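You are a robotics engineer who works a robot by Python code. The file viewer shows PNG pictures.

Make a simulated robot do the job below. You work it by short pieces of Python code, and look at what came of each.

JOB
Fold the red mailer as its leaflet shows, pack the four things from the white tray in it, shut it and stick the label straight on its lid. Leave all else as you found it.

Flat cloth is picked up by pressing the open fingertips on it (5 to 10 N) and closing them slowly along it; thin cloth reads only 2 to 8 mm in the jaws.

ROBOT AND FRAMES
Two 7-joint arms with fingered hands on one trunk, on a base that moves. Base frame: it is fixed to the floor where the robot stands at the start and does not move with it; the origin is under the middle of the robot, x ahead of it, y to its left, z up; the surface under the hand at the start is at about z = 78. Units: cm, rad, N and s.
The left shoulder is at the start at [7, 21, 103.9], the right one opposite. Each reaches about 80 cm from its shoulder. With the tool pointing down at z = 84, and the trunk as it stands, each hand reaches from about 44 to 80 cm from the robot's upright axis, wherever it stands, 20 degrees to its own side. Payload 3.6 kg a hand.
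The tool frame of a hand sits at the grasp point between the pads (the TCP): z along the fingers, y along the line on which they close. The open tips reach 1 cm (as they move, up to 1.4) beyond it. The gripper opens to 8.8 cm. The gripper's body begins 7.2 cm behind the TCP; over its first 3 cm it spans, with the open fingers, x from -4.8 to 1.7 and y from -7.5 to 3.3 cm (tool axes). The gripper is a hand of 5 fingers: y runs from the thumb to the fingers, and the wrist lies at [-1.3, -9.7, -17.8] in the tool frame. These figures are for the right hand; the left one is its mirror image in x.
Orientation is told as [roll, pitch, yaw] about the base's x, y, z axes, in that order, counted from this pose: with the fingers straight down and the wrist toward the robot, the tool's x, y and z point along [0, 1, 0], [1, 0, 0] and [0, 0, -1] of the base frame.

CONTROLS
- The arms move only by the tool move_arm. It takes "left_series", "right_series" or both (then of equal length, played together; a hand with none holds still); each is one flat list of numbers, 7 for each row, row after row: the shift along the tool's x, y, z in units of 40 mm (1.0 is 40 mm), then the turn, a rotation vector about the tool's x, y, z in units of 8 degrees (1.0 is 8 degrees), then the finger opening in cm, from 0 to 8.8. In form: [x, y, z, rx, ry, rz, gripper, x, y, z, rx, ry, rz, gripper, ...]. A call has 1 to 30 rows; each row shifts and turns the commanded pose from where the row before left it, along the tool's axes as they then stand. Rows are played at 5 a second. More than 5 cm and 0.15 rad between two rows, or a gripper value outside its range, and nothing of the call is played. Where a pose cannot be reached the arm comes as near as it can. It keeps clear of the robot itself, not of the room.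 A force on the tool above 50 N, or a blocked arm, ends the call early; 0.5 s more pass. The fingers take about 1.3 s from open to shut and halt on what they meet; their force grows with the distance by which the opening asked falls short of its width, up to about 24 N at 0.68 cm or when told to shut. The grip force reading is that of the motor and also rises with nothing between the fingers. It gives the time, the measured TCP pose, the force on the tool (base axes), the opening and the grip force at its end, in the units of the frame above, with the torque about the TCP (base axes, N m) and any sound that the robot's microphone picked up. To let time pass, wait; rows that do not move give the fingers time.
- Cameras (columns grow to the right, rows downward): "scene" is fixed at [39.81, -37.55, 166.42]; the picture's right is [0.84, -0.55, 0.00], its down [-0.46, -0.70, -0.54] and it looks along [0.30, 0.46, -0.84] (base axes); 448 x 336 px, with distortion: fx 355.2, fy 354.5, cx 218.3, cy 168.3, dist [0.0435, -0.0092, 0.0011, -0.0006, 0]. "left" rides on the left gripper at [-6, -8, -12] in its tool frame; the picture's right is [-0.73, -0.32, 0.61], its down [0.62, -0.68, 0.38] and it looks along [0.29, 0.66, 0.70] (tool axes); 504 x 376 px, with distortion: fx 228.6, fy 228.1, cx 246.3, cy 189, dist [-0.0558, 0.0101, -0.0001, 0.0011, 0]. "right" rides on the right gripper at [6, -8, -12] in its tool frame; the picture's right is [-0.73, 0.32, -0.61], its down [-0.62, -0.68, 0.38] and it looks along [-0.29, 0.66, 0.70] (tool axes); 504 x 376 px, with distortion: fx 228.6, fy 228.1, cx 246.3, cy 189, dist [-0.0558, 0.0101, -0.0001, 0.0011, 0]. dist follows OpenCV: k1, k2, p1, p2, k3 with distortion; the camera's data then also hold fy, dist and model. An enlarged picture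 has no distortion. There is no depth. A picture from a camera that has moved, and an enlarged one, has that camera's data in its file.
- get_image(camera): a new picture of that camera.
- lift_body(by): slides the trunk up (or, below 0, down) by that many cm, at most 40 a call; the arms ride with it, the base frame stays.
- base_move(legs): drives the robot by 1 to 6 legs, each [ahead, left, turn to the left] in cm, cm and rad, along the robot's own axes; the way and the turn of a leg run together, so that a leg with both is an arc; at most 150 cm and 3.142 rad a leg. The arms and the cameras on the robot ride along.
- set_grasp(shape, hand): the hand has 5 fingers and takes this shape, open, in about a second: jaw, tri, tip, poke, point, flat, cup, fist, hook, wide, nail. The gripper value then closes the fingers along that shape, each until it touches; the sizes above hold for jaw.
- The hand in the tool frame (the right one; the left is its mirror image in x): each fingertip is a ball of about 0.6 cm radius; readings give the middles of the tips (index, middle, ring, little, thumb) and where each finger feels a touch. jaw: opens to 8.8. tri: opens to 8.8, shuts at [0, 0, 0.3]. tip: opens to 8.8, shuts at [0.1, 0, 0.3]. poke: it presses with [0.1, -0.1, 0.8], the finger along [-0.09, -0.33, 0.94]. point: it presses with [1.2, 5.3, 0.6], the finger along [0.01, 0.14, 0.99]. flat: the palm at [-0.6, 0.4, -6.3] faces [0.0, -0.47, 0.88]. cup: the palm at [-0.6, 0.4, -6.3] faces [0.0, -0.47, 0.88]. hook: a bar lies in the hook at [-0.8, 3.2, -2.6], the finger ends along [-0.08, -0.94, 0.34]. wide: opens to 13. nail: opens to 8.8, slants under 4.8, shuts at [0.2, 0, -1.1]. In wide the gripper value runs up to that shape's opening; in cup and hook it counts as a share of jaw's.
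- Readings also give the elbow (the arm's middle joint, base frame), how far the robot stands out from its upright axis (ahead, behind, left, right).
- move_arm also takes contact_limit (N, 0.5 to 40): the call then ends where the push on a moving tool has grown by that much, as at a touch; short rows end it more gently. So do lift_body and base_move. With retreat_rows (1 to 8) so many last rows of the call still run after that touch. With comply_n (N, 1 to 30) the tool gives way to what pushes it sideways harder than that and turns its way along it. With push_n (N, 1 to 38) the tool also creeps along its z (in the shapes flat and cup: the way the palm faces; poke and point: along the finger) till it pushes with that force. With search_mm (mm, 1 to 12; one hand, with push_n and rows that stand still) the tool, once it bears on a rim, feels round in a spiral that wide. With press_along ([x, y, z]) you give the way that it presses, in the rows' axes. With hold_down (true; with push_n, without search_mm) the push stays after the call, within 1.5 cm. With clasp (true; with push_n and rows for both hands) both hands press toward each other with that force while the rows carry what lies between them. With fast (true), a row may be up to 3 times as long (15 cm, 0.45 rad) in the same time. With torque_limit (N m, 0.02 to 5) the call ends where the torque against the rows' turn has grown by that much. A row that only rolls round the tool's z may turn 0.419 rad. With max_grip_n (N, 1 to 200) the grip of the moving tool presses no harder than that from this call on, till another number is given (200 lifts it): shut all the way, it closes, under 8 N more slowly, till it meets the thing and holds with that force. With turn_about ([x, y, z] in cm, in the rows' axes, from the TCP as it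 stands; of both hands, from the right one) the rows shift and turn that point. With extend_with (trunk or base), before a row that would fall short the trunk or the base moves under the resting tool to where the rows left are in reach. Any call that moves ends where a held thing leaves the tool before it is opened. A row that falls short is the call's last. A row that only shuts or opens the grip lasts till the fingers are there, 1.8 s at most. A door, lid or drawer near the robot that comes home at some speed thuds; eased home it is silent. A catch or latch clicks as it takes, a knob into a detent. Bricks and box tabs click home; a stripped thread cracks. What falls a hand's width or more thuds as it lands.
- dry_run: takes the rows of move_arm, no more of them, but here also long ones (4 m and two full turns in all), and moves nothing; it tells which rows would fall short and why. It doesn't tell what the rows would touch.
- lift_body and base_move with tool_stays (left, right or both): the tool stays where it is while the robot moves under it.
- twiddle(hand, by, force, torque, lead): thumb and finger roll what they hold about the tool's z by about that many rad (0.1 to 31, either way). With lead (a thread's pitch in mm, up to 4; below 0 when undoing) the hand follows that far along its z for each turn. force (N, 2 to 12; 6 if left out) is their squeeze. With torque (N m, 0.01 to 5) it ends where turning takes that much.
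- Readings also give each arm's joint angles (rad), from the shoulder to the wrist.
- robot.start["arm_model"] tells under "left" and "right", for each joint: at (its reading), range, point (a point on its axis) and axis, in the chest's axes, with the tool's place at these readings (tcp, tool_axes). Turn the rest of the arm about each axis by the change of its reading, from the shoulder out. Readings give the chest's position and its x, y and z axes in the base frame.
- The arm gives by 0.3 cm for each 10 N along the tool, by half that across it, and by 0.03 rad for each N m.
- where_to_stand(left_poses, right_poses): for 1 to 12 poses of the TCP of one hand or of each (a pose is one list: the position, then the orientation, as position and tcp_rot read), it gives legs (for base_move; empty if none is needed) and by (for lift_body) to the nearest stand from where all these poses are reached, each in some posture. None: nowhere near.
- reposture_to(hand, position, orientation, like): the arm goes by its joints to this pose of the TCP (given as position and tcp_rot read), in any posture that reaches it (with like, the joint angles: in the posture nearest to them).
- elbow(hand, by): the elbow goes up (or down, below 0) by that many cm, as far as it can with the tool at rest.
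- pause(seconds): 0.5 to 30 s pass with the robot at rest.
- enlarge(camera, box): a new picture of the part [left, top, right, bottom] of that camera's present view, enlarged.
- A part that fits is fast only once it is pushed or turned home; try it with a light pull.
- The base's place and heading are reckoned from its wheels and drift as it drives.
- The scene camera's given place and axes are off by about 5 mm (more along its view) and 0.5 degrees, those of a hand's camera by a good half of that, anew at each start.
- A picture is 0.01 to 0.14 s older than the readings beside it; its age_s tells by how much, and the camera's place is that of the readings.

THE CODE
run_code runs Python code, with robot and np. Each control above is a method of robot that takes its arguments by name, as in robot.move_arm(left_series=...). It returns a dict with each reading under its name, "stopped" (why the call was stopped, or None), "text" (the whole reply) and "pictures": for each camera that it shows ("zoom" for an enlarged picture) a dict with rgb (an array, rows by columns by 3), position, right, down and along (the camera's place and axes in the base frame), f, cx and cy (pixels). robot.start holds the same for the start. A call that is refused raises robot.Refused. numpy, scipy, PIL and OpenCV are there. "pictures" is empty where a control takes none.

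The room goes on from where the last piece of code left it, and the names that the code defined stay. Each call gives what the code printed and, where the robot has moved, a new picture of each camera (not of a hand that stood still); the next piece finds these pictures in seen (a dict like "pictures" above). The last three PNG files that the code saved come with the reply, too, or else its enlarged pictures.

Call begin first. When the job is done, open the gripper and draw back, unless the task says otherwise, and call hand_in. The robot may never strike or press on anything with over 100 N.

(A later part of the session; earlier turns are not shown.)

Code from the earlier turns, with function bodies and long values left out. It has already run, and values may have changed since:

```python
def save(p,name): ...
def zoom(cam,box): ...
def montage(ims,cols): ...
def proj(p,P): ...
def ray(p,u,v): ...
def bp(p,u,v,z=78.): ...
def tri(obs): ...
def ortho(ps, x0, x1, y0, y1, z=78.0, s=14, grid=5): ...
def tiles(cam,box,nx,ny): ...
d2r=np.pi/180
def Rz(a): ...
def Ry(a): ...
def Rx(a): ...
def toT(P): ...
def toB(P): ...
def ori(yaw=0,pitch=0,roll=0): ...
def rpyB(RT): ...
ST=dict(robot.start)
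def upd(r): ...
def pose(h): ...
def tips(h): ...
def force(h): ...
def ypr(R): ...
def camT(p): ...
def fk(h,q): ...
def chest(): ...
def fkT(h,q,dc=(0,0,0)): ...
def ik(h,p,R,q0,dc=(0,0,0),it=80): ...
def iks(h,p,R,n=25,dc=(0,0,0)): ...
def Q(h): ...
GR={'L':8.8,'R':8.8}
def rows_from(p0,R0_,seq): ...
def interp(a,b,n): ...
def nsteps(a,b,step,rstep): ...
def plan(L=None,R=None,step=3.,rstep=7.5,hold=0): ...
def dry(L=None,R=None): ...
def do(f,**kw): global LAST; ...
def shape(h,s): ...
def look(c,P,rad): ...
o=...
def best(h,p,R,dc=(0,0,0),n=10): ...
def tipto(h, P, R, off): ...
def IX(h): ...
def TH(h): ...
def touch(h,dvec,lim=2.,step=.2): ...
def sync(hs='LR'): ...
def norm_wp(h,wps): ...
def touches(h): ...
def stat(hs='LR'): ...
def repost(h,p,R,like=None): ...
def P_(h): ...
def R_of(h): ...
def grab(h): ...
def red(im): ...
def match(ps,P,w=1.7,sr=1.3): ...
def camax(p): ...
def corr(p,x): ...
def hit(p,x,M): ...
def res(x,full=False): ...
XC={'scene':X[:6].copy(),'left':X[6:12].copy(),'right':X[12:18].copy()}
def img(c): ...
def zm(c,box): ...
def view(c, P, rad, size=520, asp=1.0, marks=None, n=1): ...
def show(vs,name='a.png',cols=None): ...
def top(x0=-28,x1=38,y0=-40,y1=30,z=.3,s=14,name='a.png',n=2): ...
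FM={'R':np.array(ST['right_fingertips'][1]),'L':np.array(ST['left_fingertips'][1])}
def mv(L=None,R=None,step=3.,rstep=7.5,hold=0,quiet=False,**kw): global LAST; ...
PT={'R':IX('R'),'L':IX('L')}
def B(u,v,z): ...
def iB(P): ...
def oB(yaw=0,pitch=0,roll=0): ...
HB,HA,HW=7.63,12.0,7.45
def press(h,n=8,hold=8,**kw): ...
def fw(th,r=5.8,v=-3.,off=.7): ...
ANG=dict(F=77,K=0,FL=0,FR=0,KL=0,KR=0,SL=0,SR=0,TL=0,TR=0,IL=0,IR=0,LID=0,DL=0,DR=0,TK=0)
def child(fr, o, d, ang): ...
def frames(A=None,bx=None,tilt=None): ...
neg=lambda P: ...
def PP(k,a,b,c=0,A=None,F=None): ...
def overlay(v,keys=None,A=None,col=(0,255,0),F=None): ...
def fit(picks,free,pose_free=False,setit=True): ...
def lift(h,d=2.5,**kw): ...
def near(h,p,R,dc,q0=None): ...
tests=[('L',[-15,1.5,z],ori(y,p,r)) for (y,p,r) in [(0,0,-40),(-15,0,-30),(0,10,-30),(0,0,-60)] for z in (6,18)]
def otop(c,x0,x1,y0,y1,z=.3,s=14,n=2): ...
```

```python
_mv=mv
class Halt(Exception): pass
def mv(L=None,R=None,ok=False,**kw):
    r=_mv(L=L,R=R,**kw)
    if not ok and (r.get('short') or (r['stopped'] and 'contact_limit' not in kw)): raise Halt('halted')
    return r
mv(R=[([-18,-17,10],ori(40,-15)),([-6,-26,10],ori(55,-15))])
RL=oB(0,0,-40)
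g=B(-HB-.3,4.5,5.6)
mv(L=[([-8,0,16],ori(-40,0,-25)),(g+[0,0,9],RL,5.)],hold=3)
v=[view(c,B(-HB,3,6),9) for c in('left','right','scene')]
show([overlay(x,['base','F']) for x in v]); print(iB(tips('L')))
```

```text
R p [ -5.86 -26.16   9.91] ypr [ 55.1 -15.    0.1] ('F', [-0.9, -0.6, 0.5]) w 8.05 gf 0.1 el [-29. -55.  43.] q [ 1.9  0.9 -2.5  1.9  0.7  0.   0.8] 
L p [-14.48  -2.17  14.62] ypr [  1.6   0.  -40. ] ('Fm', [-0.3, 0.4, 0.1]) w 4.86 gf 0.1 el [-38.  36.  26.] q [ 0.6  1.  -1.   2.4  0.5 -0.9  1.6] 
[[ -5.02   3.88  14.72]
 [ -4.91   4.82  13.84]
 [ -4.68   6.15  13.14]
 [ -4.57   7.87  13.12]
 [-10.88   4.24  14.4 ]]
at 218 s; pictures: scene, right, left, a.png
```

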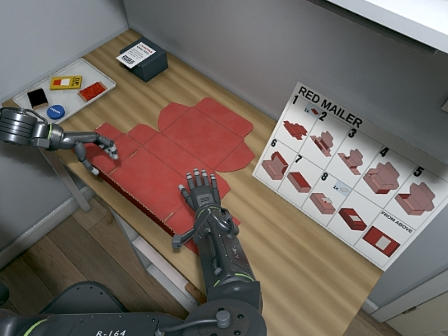

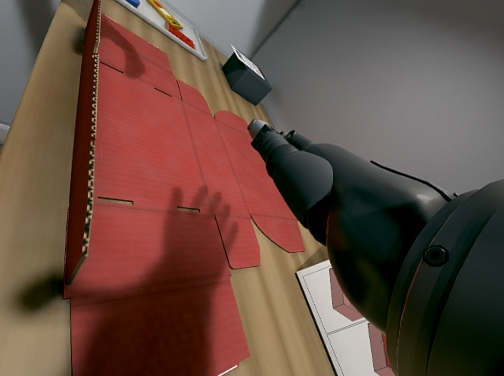

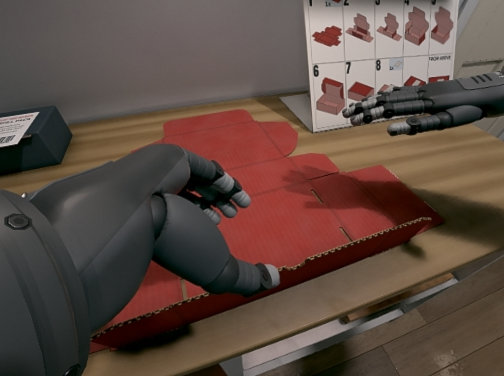

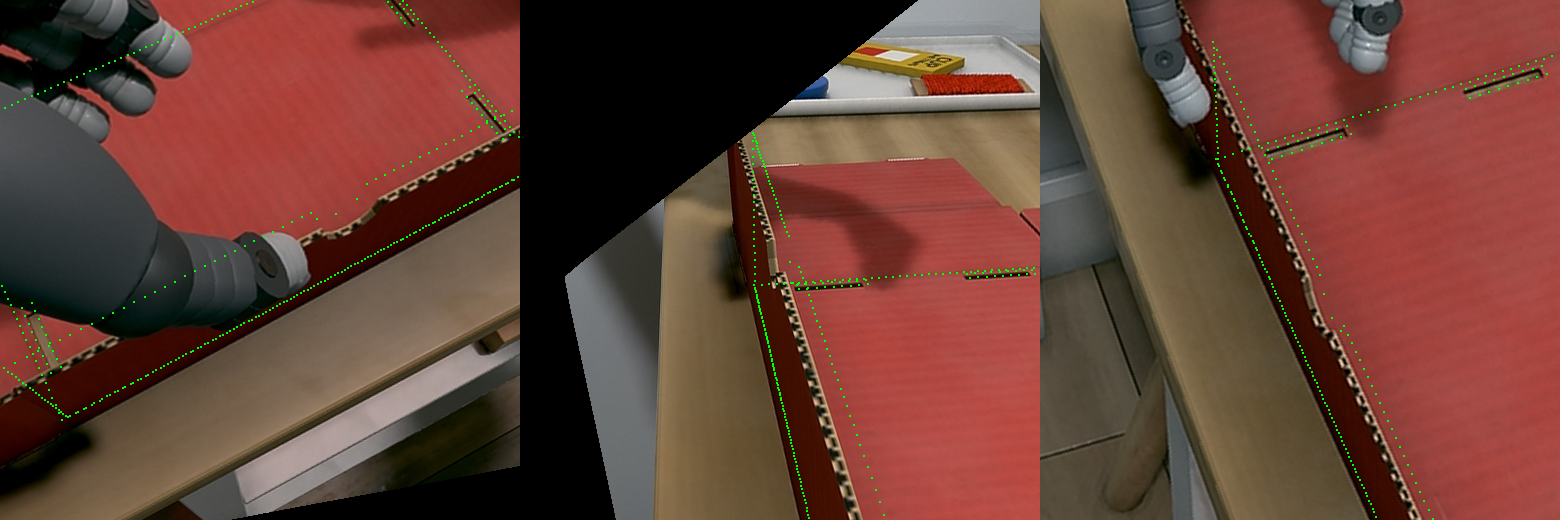

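```python
fit([(v[1],'F',(HW,1.1),(262,278))],['F'])
do(robot.pause,seconds=25)
v2=view('right',B(-HB,3,6),9)
show([overlay(v[1],['F']),overlay(v2,['F'])])
```

```text
fit {'F': 85.9} [] res [0.29]
at 243 s; pictures: scene, left, a.png
```

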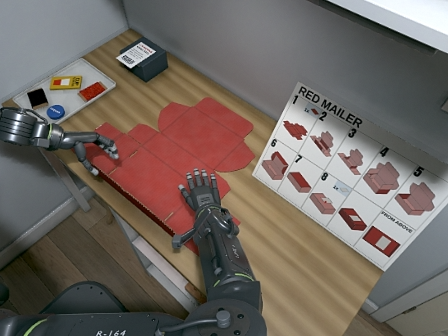

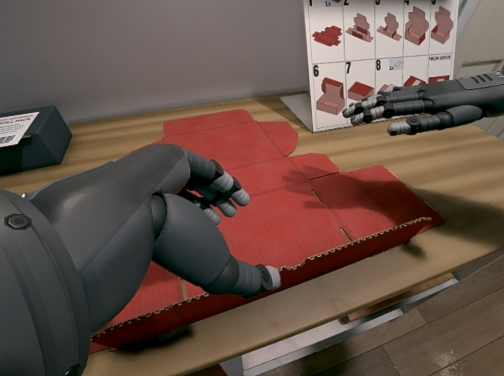

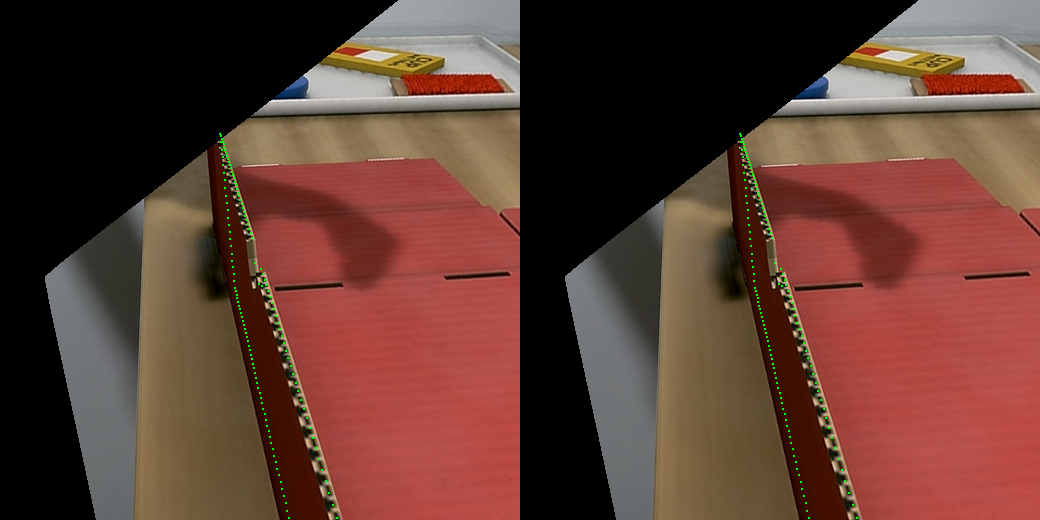

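```python
ANG['F']=85.5
g=PP('F',5.4,-4.5)
mv(L=(g,RL,5.),step=2,hold=1)
mv(L=(None,None,0.),hold=8)
print(iB(tips('L')))
mv(L=[(g+[0,1,3],RL),(g+[0,4.5,7],RL)],step=1,hold=3)
show([view(c,B(8,0,3),22) for c in('left','right','scene')])
```

```text
L p [-14.67  -2.     5.68] ypr [  1.7   0.1 -40. ] ('F', [-0.0, -0.1, 0.4]) w 5.17 gf 0.1 el [-40.  35.  22.] q [ 0.4  1.  -1.1  2.2  0.3 -0.7  1.6] 
L p [-14.66  -2.     5.69] ypr [  1.6   0.1 -39.9] ('Fm', [0.1, -0.0, 0.1]) w 0.02 gf 24.0 el [-40.  35.  22.] q [ 0.4  1.  -1.1  2.2  0.3 -0.7  1.6] {'i': [-14.5, -2.7, 5.7], 'm': [-14.7, -1.6, 4.9], 'r': [-14.8, -0.4, 4.3], 'l': [-14.9, 1.3, 4.2], 't': [-15.0, -2.4, 5.5]}
[[-7.69  3.9   5.78]
 [-7.79  5.08  4.89]
 [-7.79  6.34  4.28]
 [-7.91  7.97  4.11]
 [-8.72  4.26  5.53]]
L p [-14.58   2.42  12.74] ypr [  2.    0.  -40.2] ('Fm', [-0.2, -0.4, -0.7]) w 0.02 gf 24.2 el [-41.  38.  29.] q [ 0.5  1.2 -1.   2.4  0.5 -0.7  1.6] {'i': [-14.5, 1.7, 12.8], 'm': [-14.7, 3.2, 11.9], 'r': [-14.9, 4.2, 11.2], 'l': [-14.8, 5.7, 11.3], 't': [-14.8, 2.3, 12.5]}
at 250 s; pictures: scene, left, a.png
```

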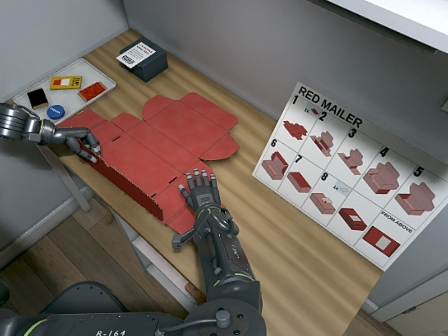

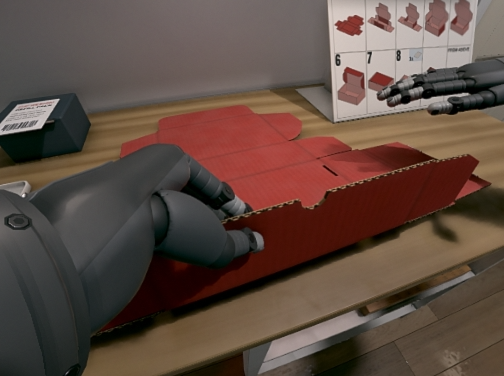

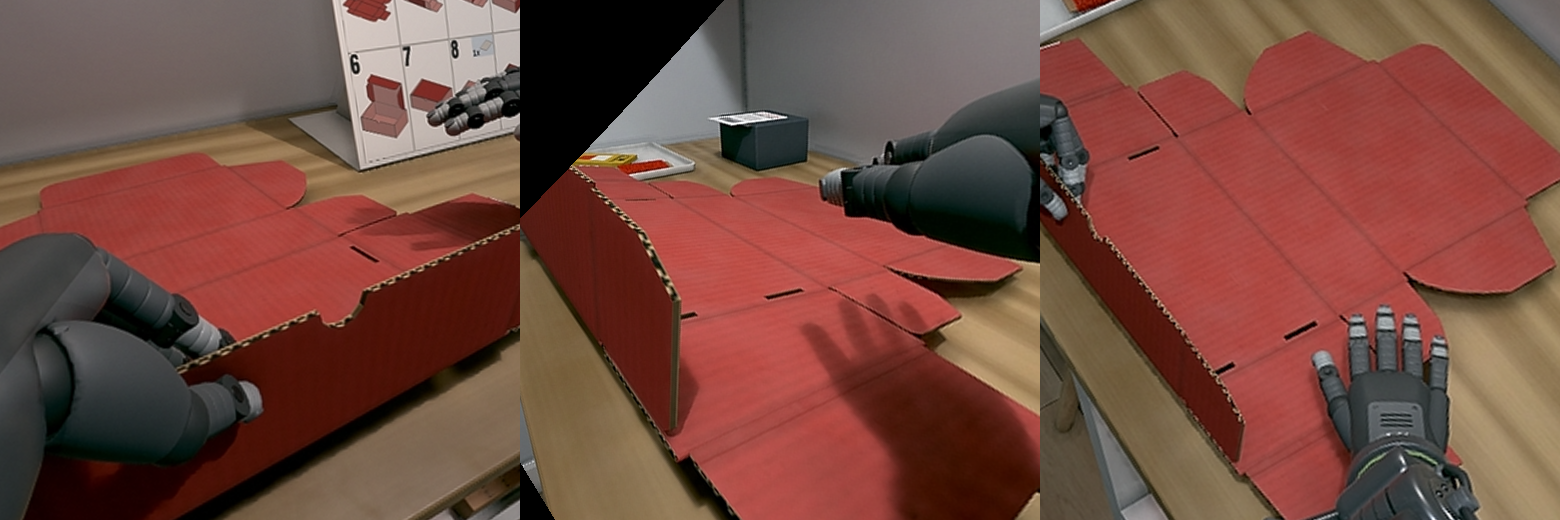

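```python
RR=ori(70,-10)
mv(R=(tipto('R',[8,-26,10],RR,FM['R']),RR))
t=dry(L=(g+[-3,5,10],RL))
```

```text
R p [  4.07 -33.61   6.7 ] ypr [ 69.8 -10.    0.3] ('F', [0.0, 0.1, -0.6]) w 8.05 gf 0.0 el [-24. -49.  39.] q [ 1.6  0.7 -2.4  1.1  0.   0.8  1.4] 
every row is in reach
left fingertips at the last pose, as now bent (base frame): [[39.0, 23.4, 93.8], [38.6, 24.5, 93.1], [38.1, 25.7, 92.3], [37.7, 27.1, 92.3], [37.9, 23.6, 93.6]]
at 252 s; pictures: scene, right
```

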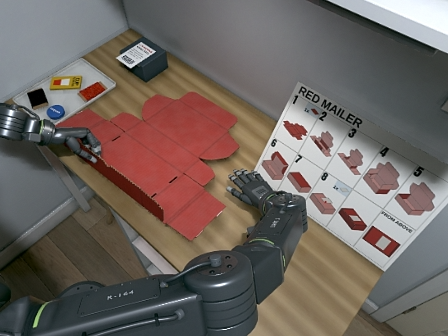

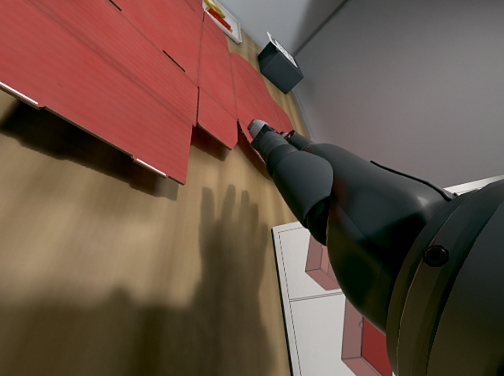

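```python
mv(L=(g+[-3,5,10],RL),step=1,hold=3)
va=view('right',[7,-17,3],9); vb=view('scene',[7,-17,3],13); vc=view('left',[7,-17,3],13)
show([va,vb,vc])
```

```text
L p [-17.74   3.09  15.81] ypr [  2.    0.2 -40. ] ('Fm', [-0.2, 0.2, -0.6]) w 0.02 gf 23.9 el [-43.  40.  32.] q [ 0.6  1.3 -1.   2.5  0.5 -0.7  1.7] {'i': [-17.6, 2.4, 15.9], 'm': [-17.7, 3.5, 15.2], 'r': [-18.0, 4.9, 14.4], 'l': [-18.1, 6.5, 14.4], 't': [-17.9, 2.8, 15.6]}
at 254 s; pictures: scene, left, a.png
```

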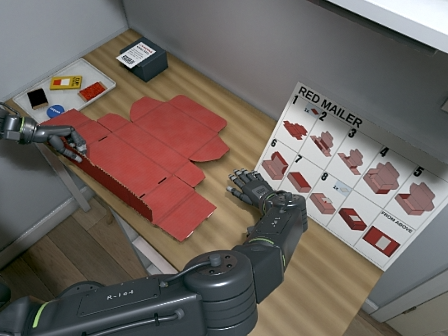

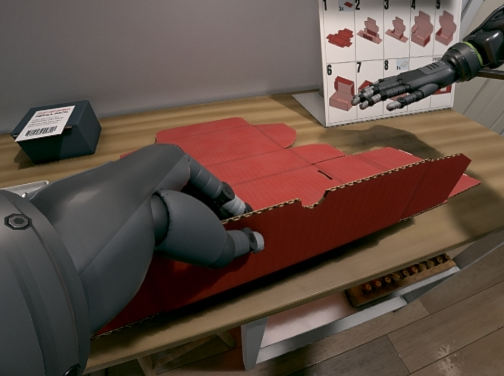

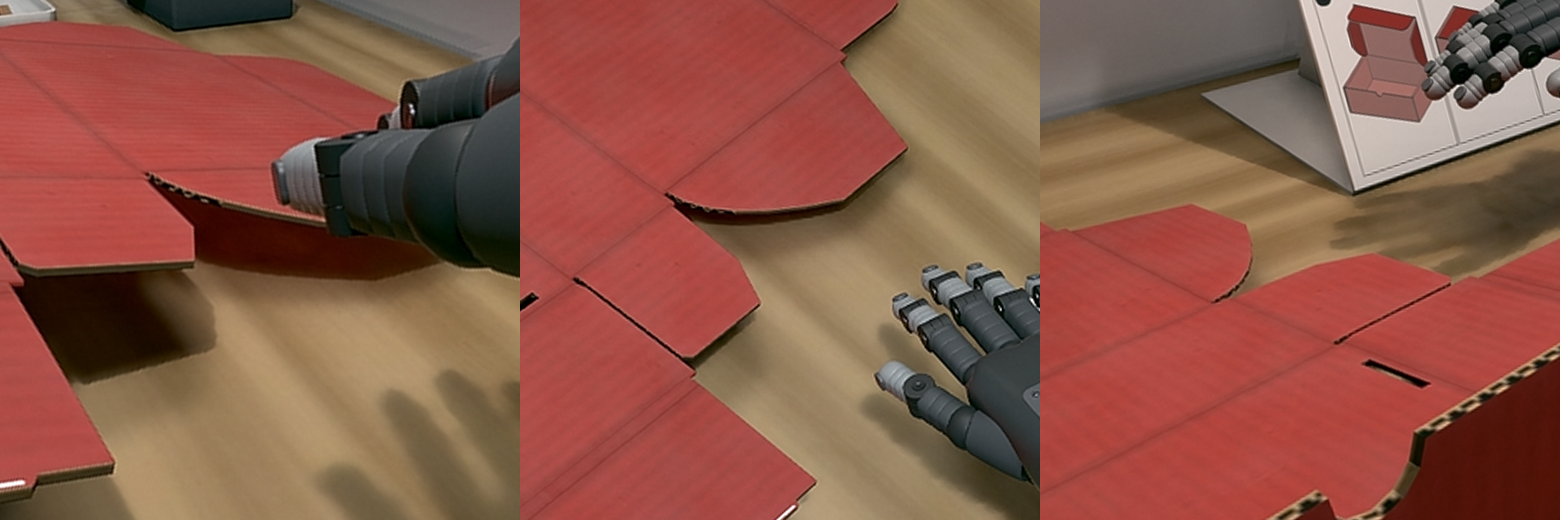

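```python
print('lid hinge end',tri([(va,148,174),(vb,666-520,194),(vc,1213-1040,301)]))
print('ear tip rear',tri([(va,192,227),(vb,759-520,303),(vc,1372-1040,253)]))
print('side far corner',tri([(va,113,463),(vb,815-520,483)]))
print('dust corner far',tri([(vb,907-520,149),(vc,1190-1040,204)]))
print('dust corner near',tri([(vb,843-520,202),(vc,1247-1040,225)]))
```

```text
lid hinge end (array([  5.14, -10.81,   4.2 ]), [0.09, 0.1, 0.15])
ear tip rear (array([  3.64, -18.7 ,   5.12]), [0.6, 0.26, 0.48])
side far corner (array([ -1.62, -27.88,   5.85]), [0.04, 0.04])
dust corner far (array([ 17.15, -16.28,   1.75]), [0.05, 0.05])
dust corner near (array([ 11.75, -16.78,   2.85]), [0.09, 0.09])
at 254 s; pictures: none, as the robot has not moved
```

```python
RR=ori(78,-8)
fd=np.array([np.cos(78*d2r),np.sin(78*d2r),0]); tp=np.array([11.3,-12.8,1.1])
def TP(h,P,R,off=None): return (tipto(h,P,R,FM[h] if off is None else off),R)
mv(R=[TP('R',tp-fd*8+[0,0,5],RR),TP('R',tp-fd*8,RR)],step=2,hold=2)
print(tips('R'))
mv(R=TP('R',tp,RR),step=.8,hold=2)
print(tips('R'))
show([view('right',[7,-15,3],9),view('scene',[7,-19,3],15)])
```

```text
+ {'right hand out of reach, approached as far as the arm can': 'row 7 (row 7: the arm is stretched; short by 1.5 cm and 0.0 rad)'}
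R p [  6.95 -28.77  -0.47] ypr [78.  -8.   0.2] ('F', [-0.6, 0.6, 1.1]) w 8.05 gf 0.1 el [-21. -37.  28.] q [ 1.2  0.3 -2.1  0.2 -0.1  1.1  1.3] 
Traceback (most recent call last):
  File "code43", line 5, in <module>
    mv(R=[TP('R',tp-fd*8+[0,0,5],RR),TP('R',tp-fd*8,RR)],step=2,hold=2)
    ~~^^^^^^^^^^^^^^^^^^^^^^^^^^^^^^^^^^^^^^^^^^^^^^^^^^^^^^^^^^^^^^^^^
  File "code37", line 6, in mv
    if not ok and (r.get('short') or (r['stopped'] and 'contact_limit' not in kw)): raise Halt('halted')
                                                                                    ^^^^^^^^^^^^^^^^^^^^
Halt: halted
at 256 s; pictures: scene, right
```

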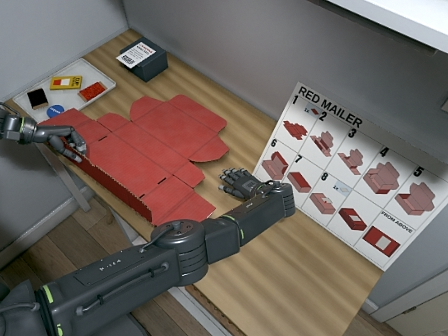

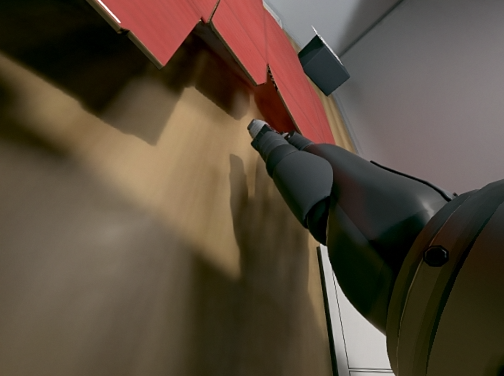

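```python
RR=ori(65,-4)
fd=np.array([np.cos(65*d2r),np.sin(65*d2r),0]); tp=np.array([11.6,-13.2,1.1])
mv(R=[TP('R',[9.3,-21,3],RR),TP('R',tp-[1.5,7,0],RR)],step=1.5,hold=2)
print(tips('R'))
mv(R=TP('R',tp,RR),step=.8,hold=2)
print(tips('R'))
show([view('right',[7,-15,3],9),view('scene',[7,-19,3],15),view('left',[7,-19,3],12)])
```

```text
R p [  5.48 -27.76  -1.07] ypr [65.1 -4.1 -0.2] ('Fm', [0.1, -0.3, -0.2]) w 8.05 gf 0.1 el [-21. -44.  34.] q [ 1.4  0.5 -2.3  0.9 -0.2  0.6  1.6] 
[[  7.95 -20.25   1.53]
 [ 10.02 -20.28   1.27]
 [ 11.25 -21.56   1.5 ]
 [ 12.23 -24.23   2.51]
 [  4.25 -22.31   3.11]]
R p [  6.88 -20.88  -0.92] ypr [65.1 -4.1 -0.1] ('Fm', [0.9, -1.0, -0.8]) w 8.05 gf 0.1 el [-20. -39.  33.] q [ 1.4  0.3 -2.3  0.8 -0.2  0.5  1.7] {'t': [4.8, -17.4, 4.8]}
[[  9.35 -13.37   1.68]
 [ 11.28 -13.32   1.32]
 [ 12.64 -14.69   1.64]
 [ 13.63 -17.36   2.65]
 [  5.84 -15.43   3.35]]
at 261 s; pictures: scene, right, a.png
```

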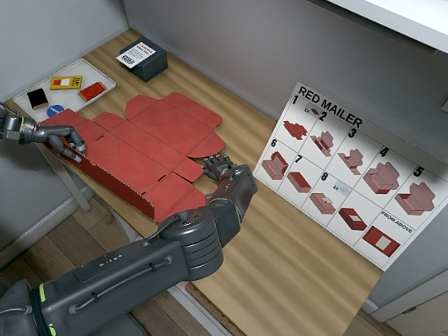

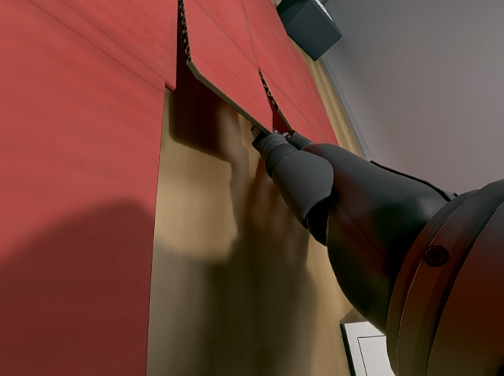

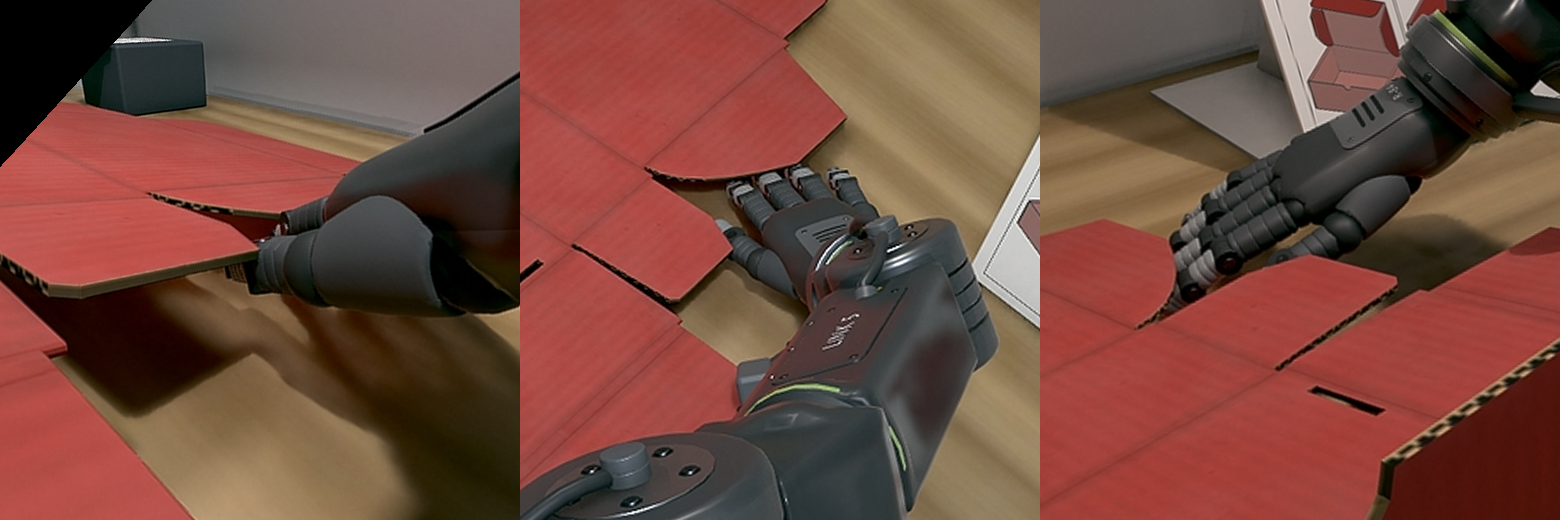

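```python
RR=ori(66,-7)
tp=np.array([13.2,-12.9,1.0])
mv(R=TP('R',tp,RR),step=.5,hold=2)
print(tips('R'))
mv(L=(g+[-3,5,6],RL),step=.8,hold=3); stat('R')
show([view('right',[9,-15,3],9),view('scene',[7,-15,3],15),view('left',[7,-15,3],12)])
```

```text
R p [  8.76 -20.42  -1.58] ypr [66.  -6.9 -0.4] ('Fm', [0.1, -0.5, -0.1]) w 8.05 gf 0.0 el [-20. -37.  30.] q [ 1.3  0.3 -2.2  0.6 -0.1  0.7  1.6] 
[[ 11.04 -12.99   1.41]
 [ 12.95 -13.15   0.68]
 [ 14.35 -14.25   1.39]
 [ 15.36 -16.95   2.32]
 [  7.32 -15.03   2.92]]
L p [-17.89   3.05  11.79] ypr [  2.2   0.2 -40.1] ('Fm', [-0.3, 0.2, -0.5]) w 0.02 gf 24.1 el [-43.  40.  30.] q [ 0.5  1.3 -1.   2.4  0.4 -0.7  1.7] {'i': [-17.9, 2.5, 11.9], 'm': [-18.1, 3.7, 11.0], 'r': [-18.3, 4.7, 10.4], 't': [-18.3, 2.9, 11.5]}
R p [  8.77 -20.44  -1.58] ypr [65.9 -6.9 -0.3] ('Fm', [0.2, -0.4, -0.5]) w 8.05 gf 0.1 el [-20. -37.  30.] q [ 1.3  0.3 -2.2  0.6 -0.1  0.7  1.6] {'r': [14.6, -14.2, 2.0], 't': [7.0, -14.7, 2.9]}
at 265 s; pictures: scene, right, left, a.png
```

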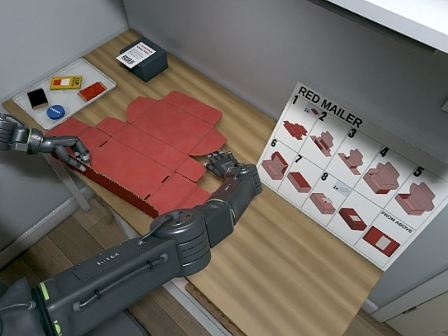

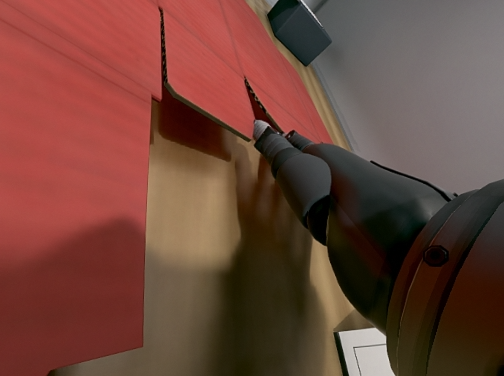

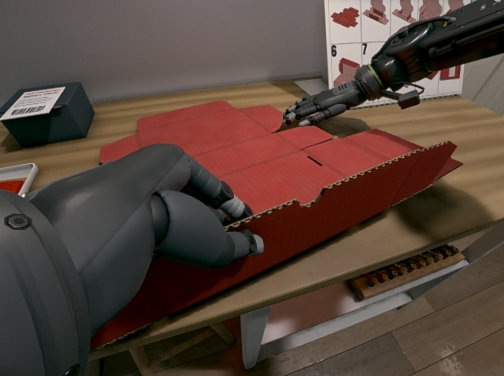

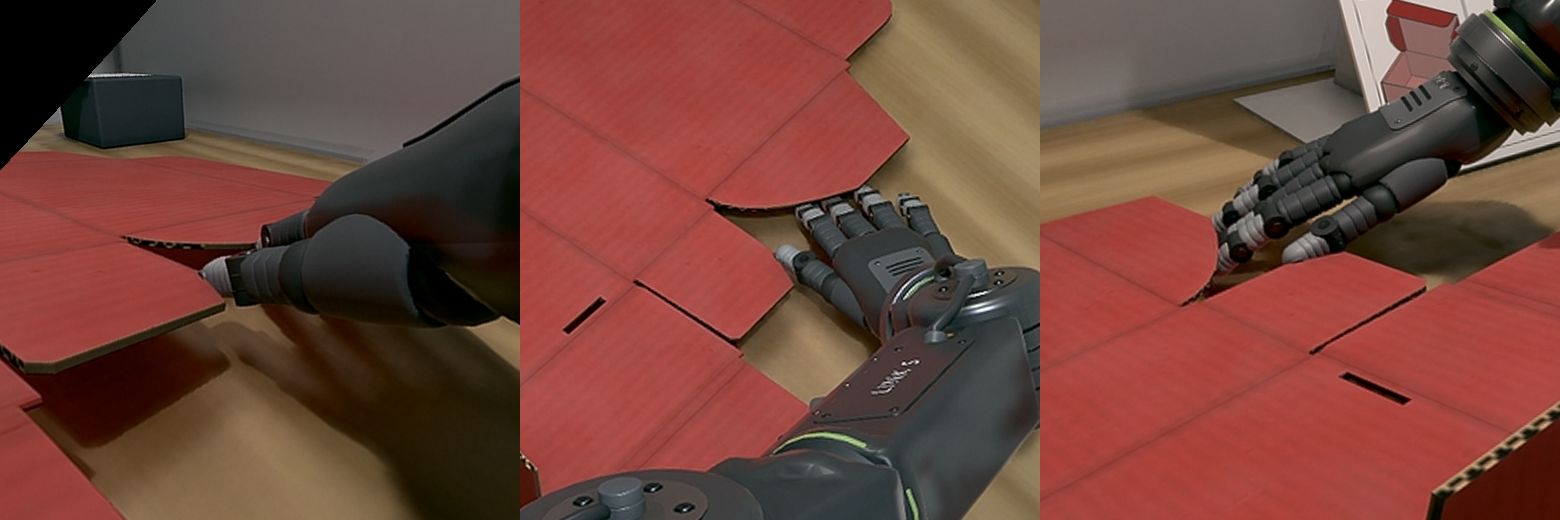

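```python
mv(L=(g+[-3,4.5,3],RL),step=.6,hold=2); stat('R')
mv(L=(g+[-3,4,.3],RL),step=.6,hold=3); stat('R')
show([view('right',[9,-15,2],9),view('scene',[7,-15,2],15),view('left',[7,-15,3],12)])
top(-24,32,-34,34,s=12,name='b.png');
```

```text
L p [-17.68   2.71   8.86] ypr [  2.2   0.2 -40.1] ('Fm', [-2.6, 1.4, -0.1]) w 0.02 gf 24.3 el [-43.  39.  28.] q [ 0.4  1.2 -1.1  2.4  0.3 -0.6  1.7] {'i': [-17.6, 2.1, 8.9], 'm': [-18.0, 3.4, 8.1], 'r': [-18.2, 4.4, 7.5], 't': [-18.1, 2.6, 8.5]}
R p [  8.79 -20.47  -1.59] ypr [65.8 -6.9 -0.2] ('Fm', [2.2, -1.7, -0.7]) w 0.0 gf 0.0 el [-20. -36.  30.] q [ 1.3  0.3 -2.2  0.6 -0.1  0.7  1.6] {'i': [11.0, -13.0, 2.2], 't': [6.9, -15.0, 2.8]}
L p [-17.58   2.15   5.94] ypr [  2.2   0.2 -40. ] ('Fm', [-3.5, 2.4, -0.3]) w 0.02 gf 24.2 el [-43.  38.  26.] q [ 0.3  1.1 -1.1  2.3  0.2 -0.6  1.7] {'i': [-17.5, 1.5, 5.9], 'm': [-17.8, 2.6, 5.4], 'r': [-18.2, 3.9, 4.5], 't': [-18.0, 2.0, 5.6]}
R p [  8.83 -20.58  -1.38] ypr [65.8 -7.  -0.2] ('Fm', [3.3, -2.6, -0.5]) w 0.0 gf 0.0 el [-20. -36.  30.] q [ 1.3  0.3 -2.2  0.6 -0.1  0.7  1.6] {'i': [11.1, -13.2, 2.4], 't': [6.8, -15.5, 2.8]}
at 270 s; pictures: scene, right, left, a.png, b.png
```

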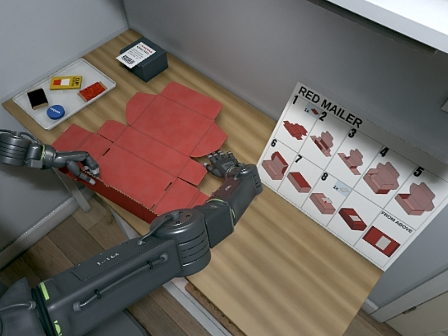

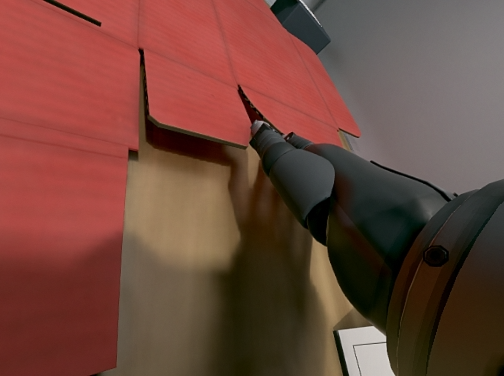

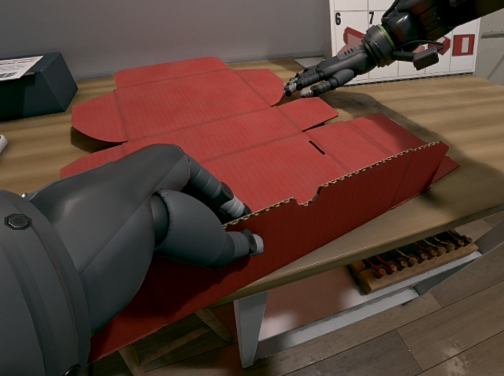

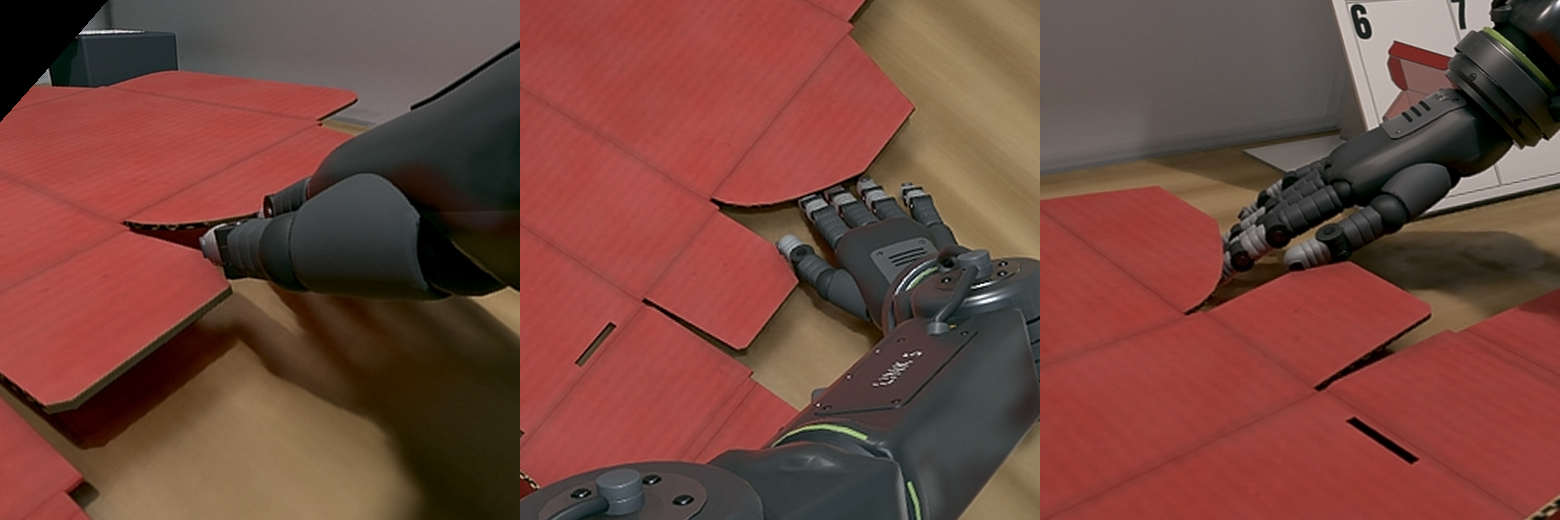

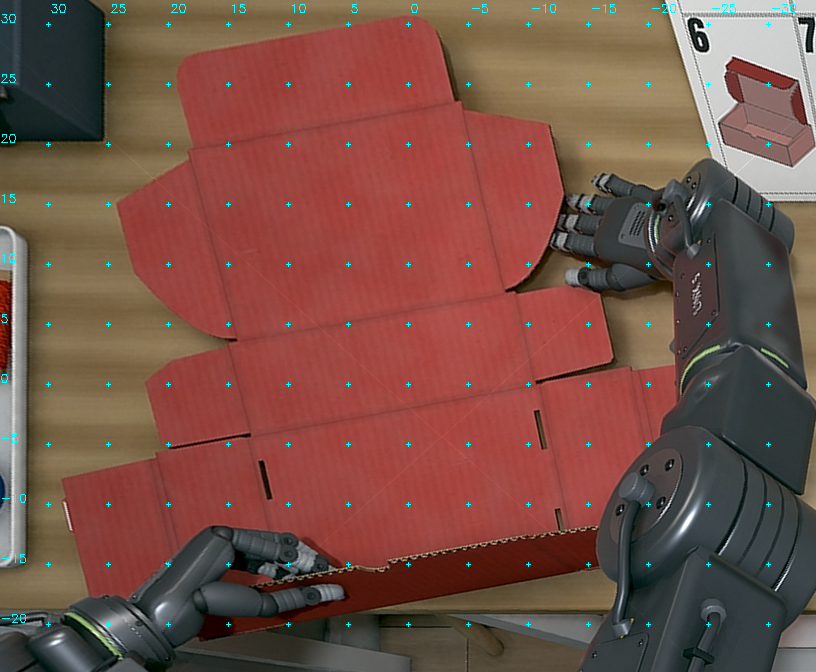

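```python
do(robot.lift_body,by=-5,tool_stays='both'); stat(); 
RR=ori(68,-10)
tp=np.array([15.2,-12.2,1.0])
mv(R=TP('R',tp,RR),step=.4,hold=3); stat('L')
print(tips('R'))
show([view('right',[9,-15,2],9),view('scene',[7,-15,2],15),view('left',[7,-15,3],12)])
```

```text
L p [-17.5    2.24   6.1 ] ypr [  2.2   0.2 -40.2] ('F', [-0.3, -0.6, 1.1]) w 0.02 gf 23.7 el [-42.  39.  24.] q [ 0.5  1.2 -1.1  2.4  0.4 -0.7  1.7] {'i': [-17.3, 1.5, 6.1], 'm': [-17.7, 2.6, 5.3], 'r': [-17.9, 3.8, 4.6], 't': [-17.9, 2.1, 5.8]}
R p [  8.76 -20.29  -1.41] ypr [65.9 -6.9 -0.1] ('F', [0.4, -0.0, -0.4]) w 0.0 gf 0.1 el [-20. -39.  30.] q [ 1.5  0.4 -2.2  0.8 -0.2  0.6  1.7] {'i': [11.0, -12.8, 2.0]}
R p [ 10.98 -19.75  -1.88] ypr [67.8 -9.7 -0.2] ('Fm', [-0.2, -0.2, -0.7]) w 8.07 gf 0.0 el [-19. -35.  26.] q [ 1.3  0.2 -2.1  0.5 -0.2  0.8  1.6] {'i': [12.8, -12.1, 2.0]}
L p [-17.54   2.23   6.09] ypr [  1.8   0.  -40.2] ('Fm', [0.0, 0.0, -0.3]) w 0.02 gf 24.3 el [-42.  39.  24.] q [ 0.5  1.2 -1.1  2.4  0.4 -0.7  1.7] {'i': [-17.5, 1.6, 6.1], 'm': [-17.7, 2.6, 5.4], 'r': [-17.9, 4.0, 4.6], 't': [-17.8, 2.1, 5.8]}
[[ 12.99 -12.41   1.44]
 [ 14.99 -12.42   0.87]
 [ 16.35 -13.7    1.3 ]
 [ 17.4  -16.26   2.28]
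 [  9.38 -14.7    2.84]]
at 275 s; pictures: scene, right, a.png
```

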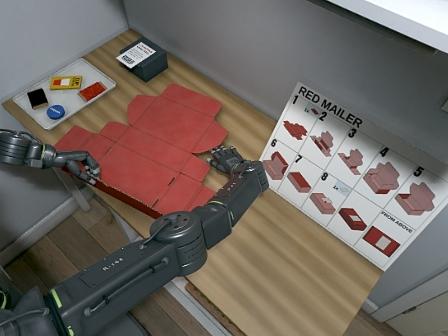

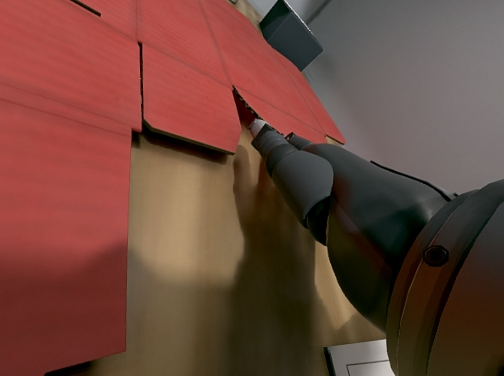

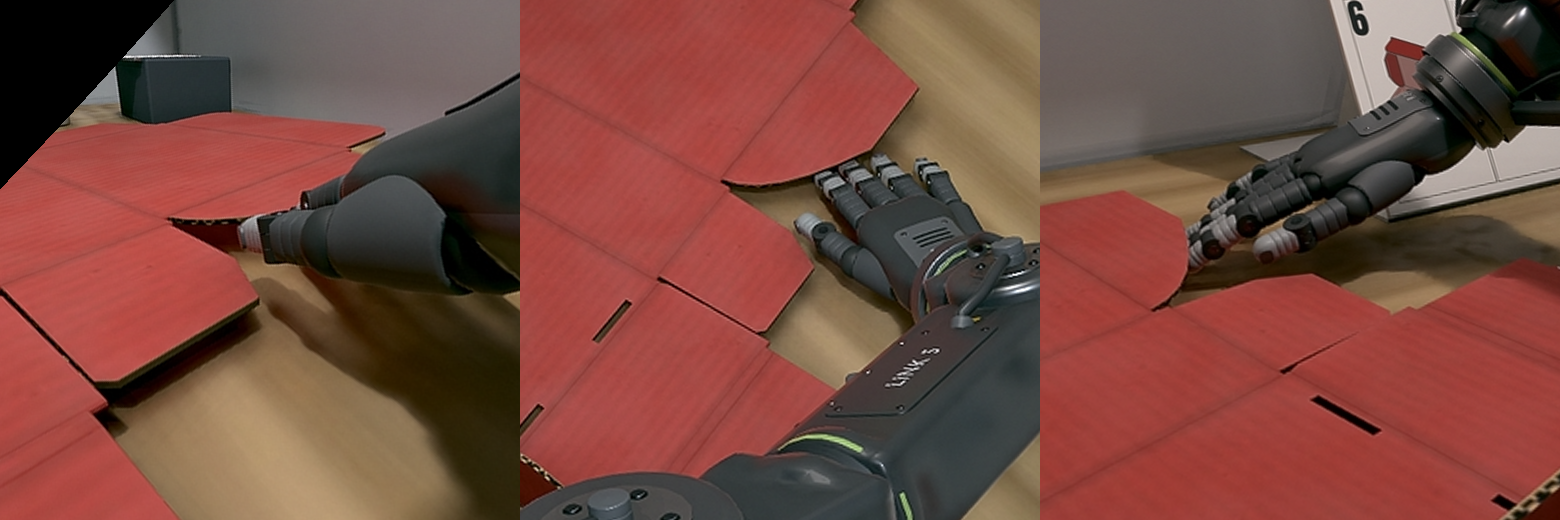

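```python
mv(L=(None,None,5.),hold=4,quiet=True)
mv(L=[(P_('L')+[0,1,8],None),([-12,6,15],ori(-35,0,-20))],step=2)
shape('L','fist'); shape('L','poke'); GR['L']=0.; do(robot.pause,seconds=.7); sync(); print(IX('L')); stat('R')
o=otop('left',-22,14,-20,24,s=16); o2=top(-22,14,-20,24,s=16,name=None); show([o,o2])
```

```text
+ {'left hand out of reach, approached as far as the arm can': 'row 4 (row 4: joint 4 at its end (1 is at the shoulder); short by 0.5 cm and 0.0 rad)'}
L p [-17.34   2.73  11.79] ypr [  1.8   0.1 -40.2] ('F', [0.6, -0.7, 0.4]) w 4.97 gf 0.1 el [-42.  40.  27.] q [ 0.6  1.3 -1.   2.5  0.6 -0.8  1.7] 
Traceback (most recent call last):
  File "code48", line 3, in <module>
    mv(L=[(P_('L')+[0,1,8],None),([-12,6,15],ori(-35,0,-20))],step=2)
    ~~^^^^^^^^^^^^^^^^^^^^^^^^^^^^^^^^^^^^^^^^^^^^^^^^^^^^^^^^^^^^^^^
  File "code37", line 6, in mv
    if not ok and (r.get('short') or (r['stopped'] and 'contact_limit' not in kw)): raise Halt('halted')
                                                                                    ^^^^^^^^^^^^^^^^^^^^
Halt: halted
at 279 s; pictures: scene, right, left
```

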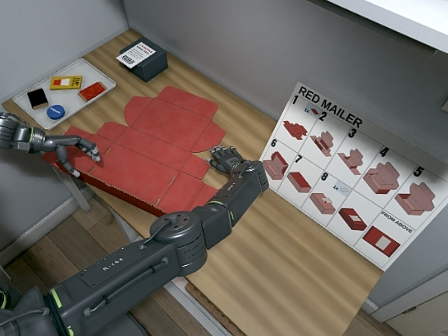

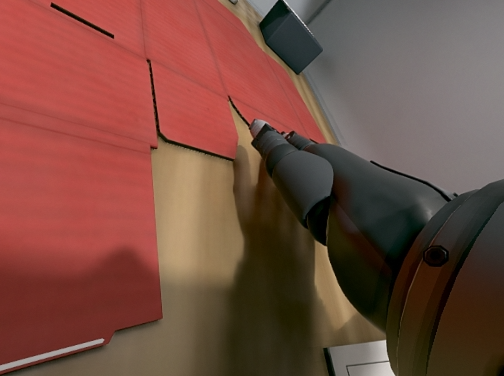

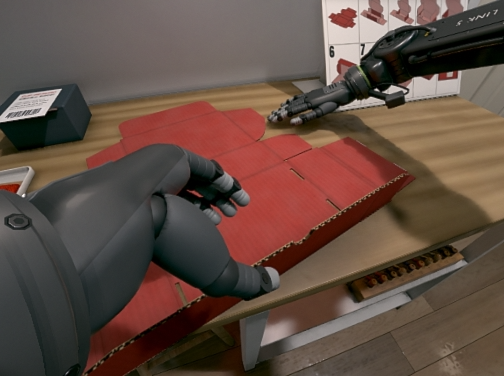

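```python
mv(L=([-10,6,14],ori(-35,0,-20)),R=[(P_('R')+[-1,-2,7],None),([-10,-36,12],ori(40,-10))],step=2.5)
do(robot.lift_body,by=5); sync()
shape('L','point'); shape('R','point'); do(robot.pause,seconds=.7); sync()
top(-28,32,-34,34,s=13);
```

```text
L p [-10.1    6.01  14.23] ypr [-35.    0.3 -19.9] ('F', [-0.4, -0.3, -0.3]) w 4.97 gf 0.1 el [-35.  38.  28.] q [ 1.   1.1 -1.1  2.   1.5 -1.   0.3] 
R p [-10.38 -36.08  12.17] ypr [ 39.7 -10.   -0. ] ('F', [1.0, 0.2, 0.5]) w 8.05 gf 0.2 el [-45. -59.  22.] q [ 0.1  1.1 -0.1  2.2 -1.8  1.   3. ]
at 290 s; pictures: scene, right, left, a.png
```

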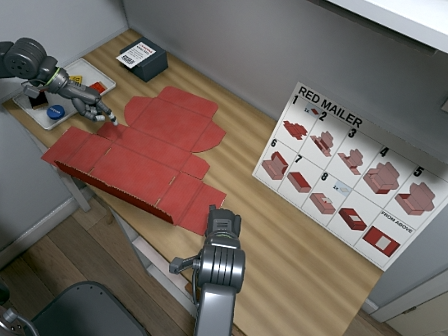

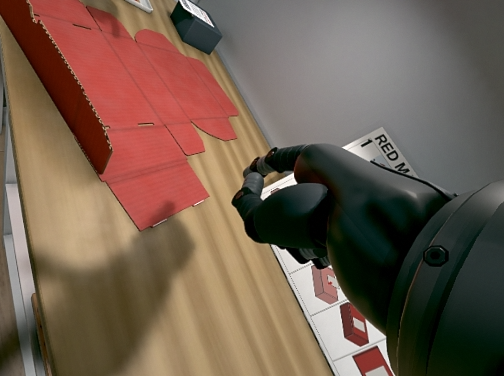

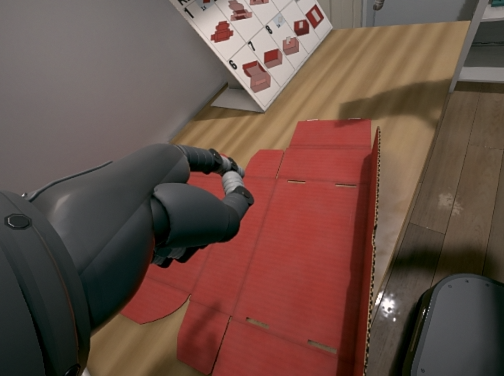

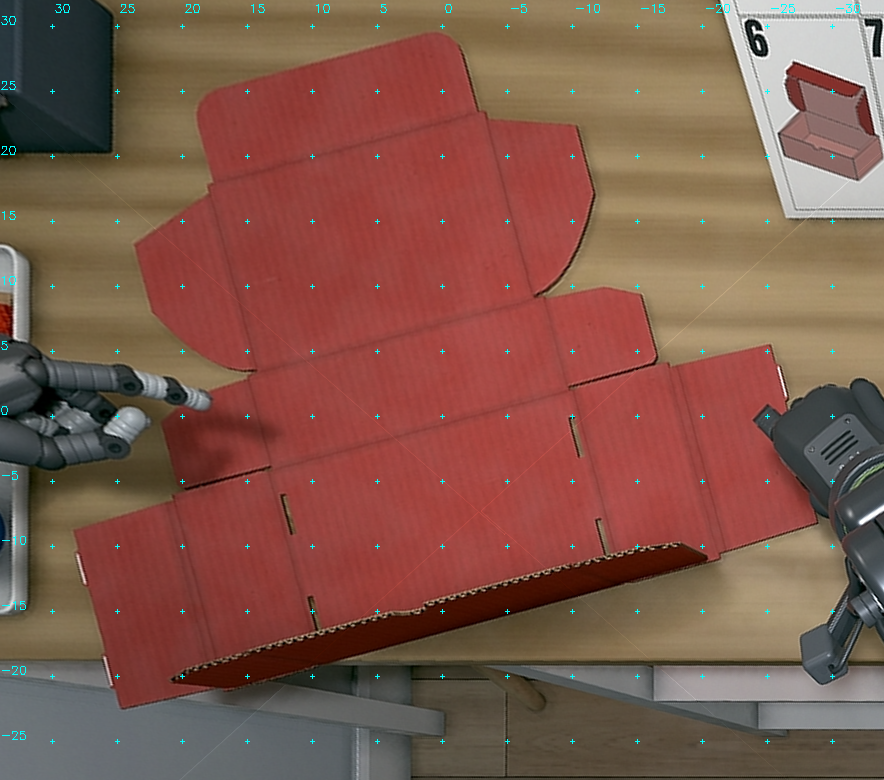

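```python
BX=[-8.4,-.25,15.]
def repo(h,p,R,seed=(1,1,-1.2,2,1,-.8,.5)):
    q,e,el=ik(h,np.array(p,float),R,seed); print('ik',q,round(e,4),el); assert e<3e-3
    return repost(h,p,R,q)
mv(R=([-10,-34,22],ori(40,-10)),quiet=True)
repo('R',[-8,-28,20],ori(25,-5))
PT={'R':np.array([1.11,4.87,.24]),'L':np.array([-1.14,4.91,.22])}
RL,RR=ori(-10),ori(10)
def BB(bx,u,v,z): return Rz(bx[2])@np.array([u,v,z],float)+[bx[0],bx[1],0]
aL,aR=(9.0,20.6),(8.8,-23.)
mv(L=[TP('L',B(*aL,6),RL,PT['L']),TP('L',B(*aL,1.4),RL,PT['L'])],R=[TP('R',B(*aR,6),RR,PT['R']),TP('R',B(*aR,1.4),RR,PT['R'])],hold=2)
mv(L=(None,None),R=(None,None),hold=10,push_n=2.5,press_along=[0,0,1])
print(iB(tips('L')[0]),iB(tips('R')[0]))
```

```text
+ {'right hand out of reach, approached as far as the arm can': 'row 2 (row 2: joint 6, 7 at its end (1 is at the shoulder); short by 0.6 cm and 0.0 rad)'}
Traceback (most recent call last):
  File "code50", line 6, in <module>
    mv(R=([-10,-34,22],ori(40,-10)),quiet=True)
    ~~^^^^^^^^^^^^^^^^^^^^^^^^^^^^^^^^^^^^^^^^^
  File "code37", line 6, in mv
    if not ok and (r.get('short') or (r['stopped'] and 'contact_limit' not in kw)): raise Halt('halted')
                                                                                    ^^^^^^^^^^^^^^^^^^^^
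Halt: halted
at 291 s; pictures: scene, right
```

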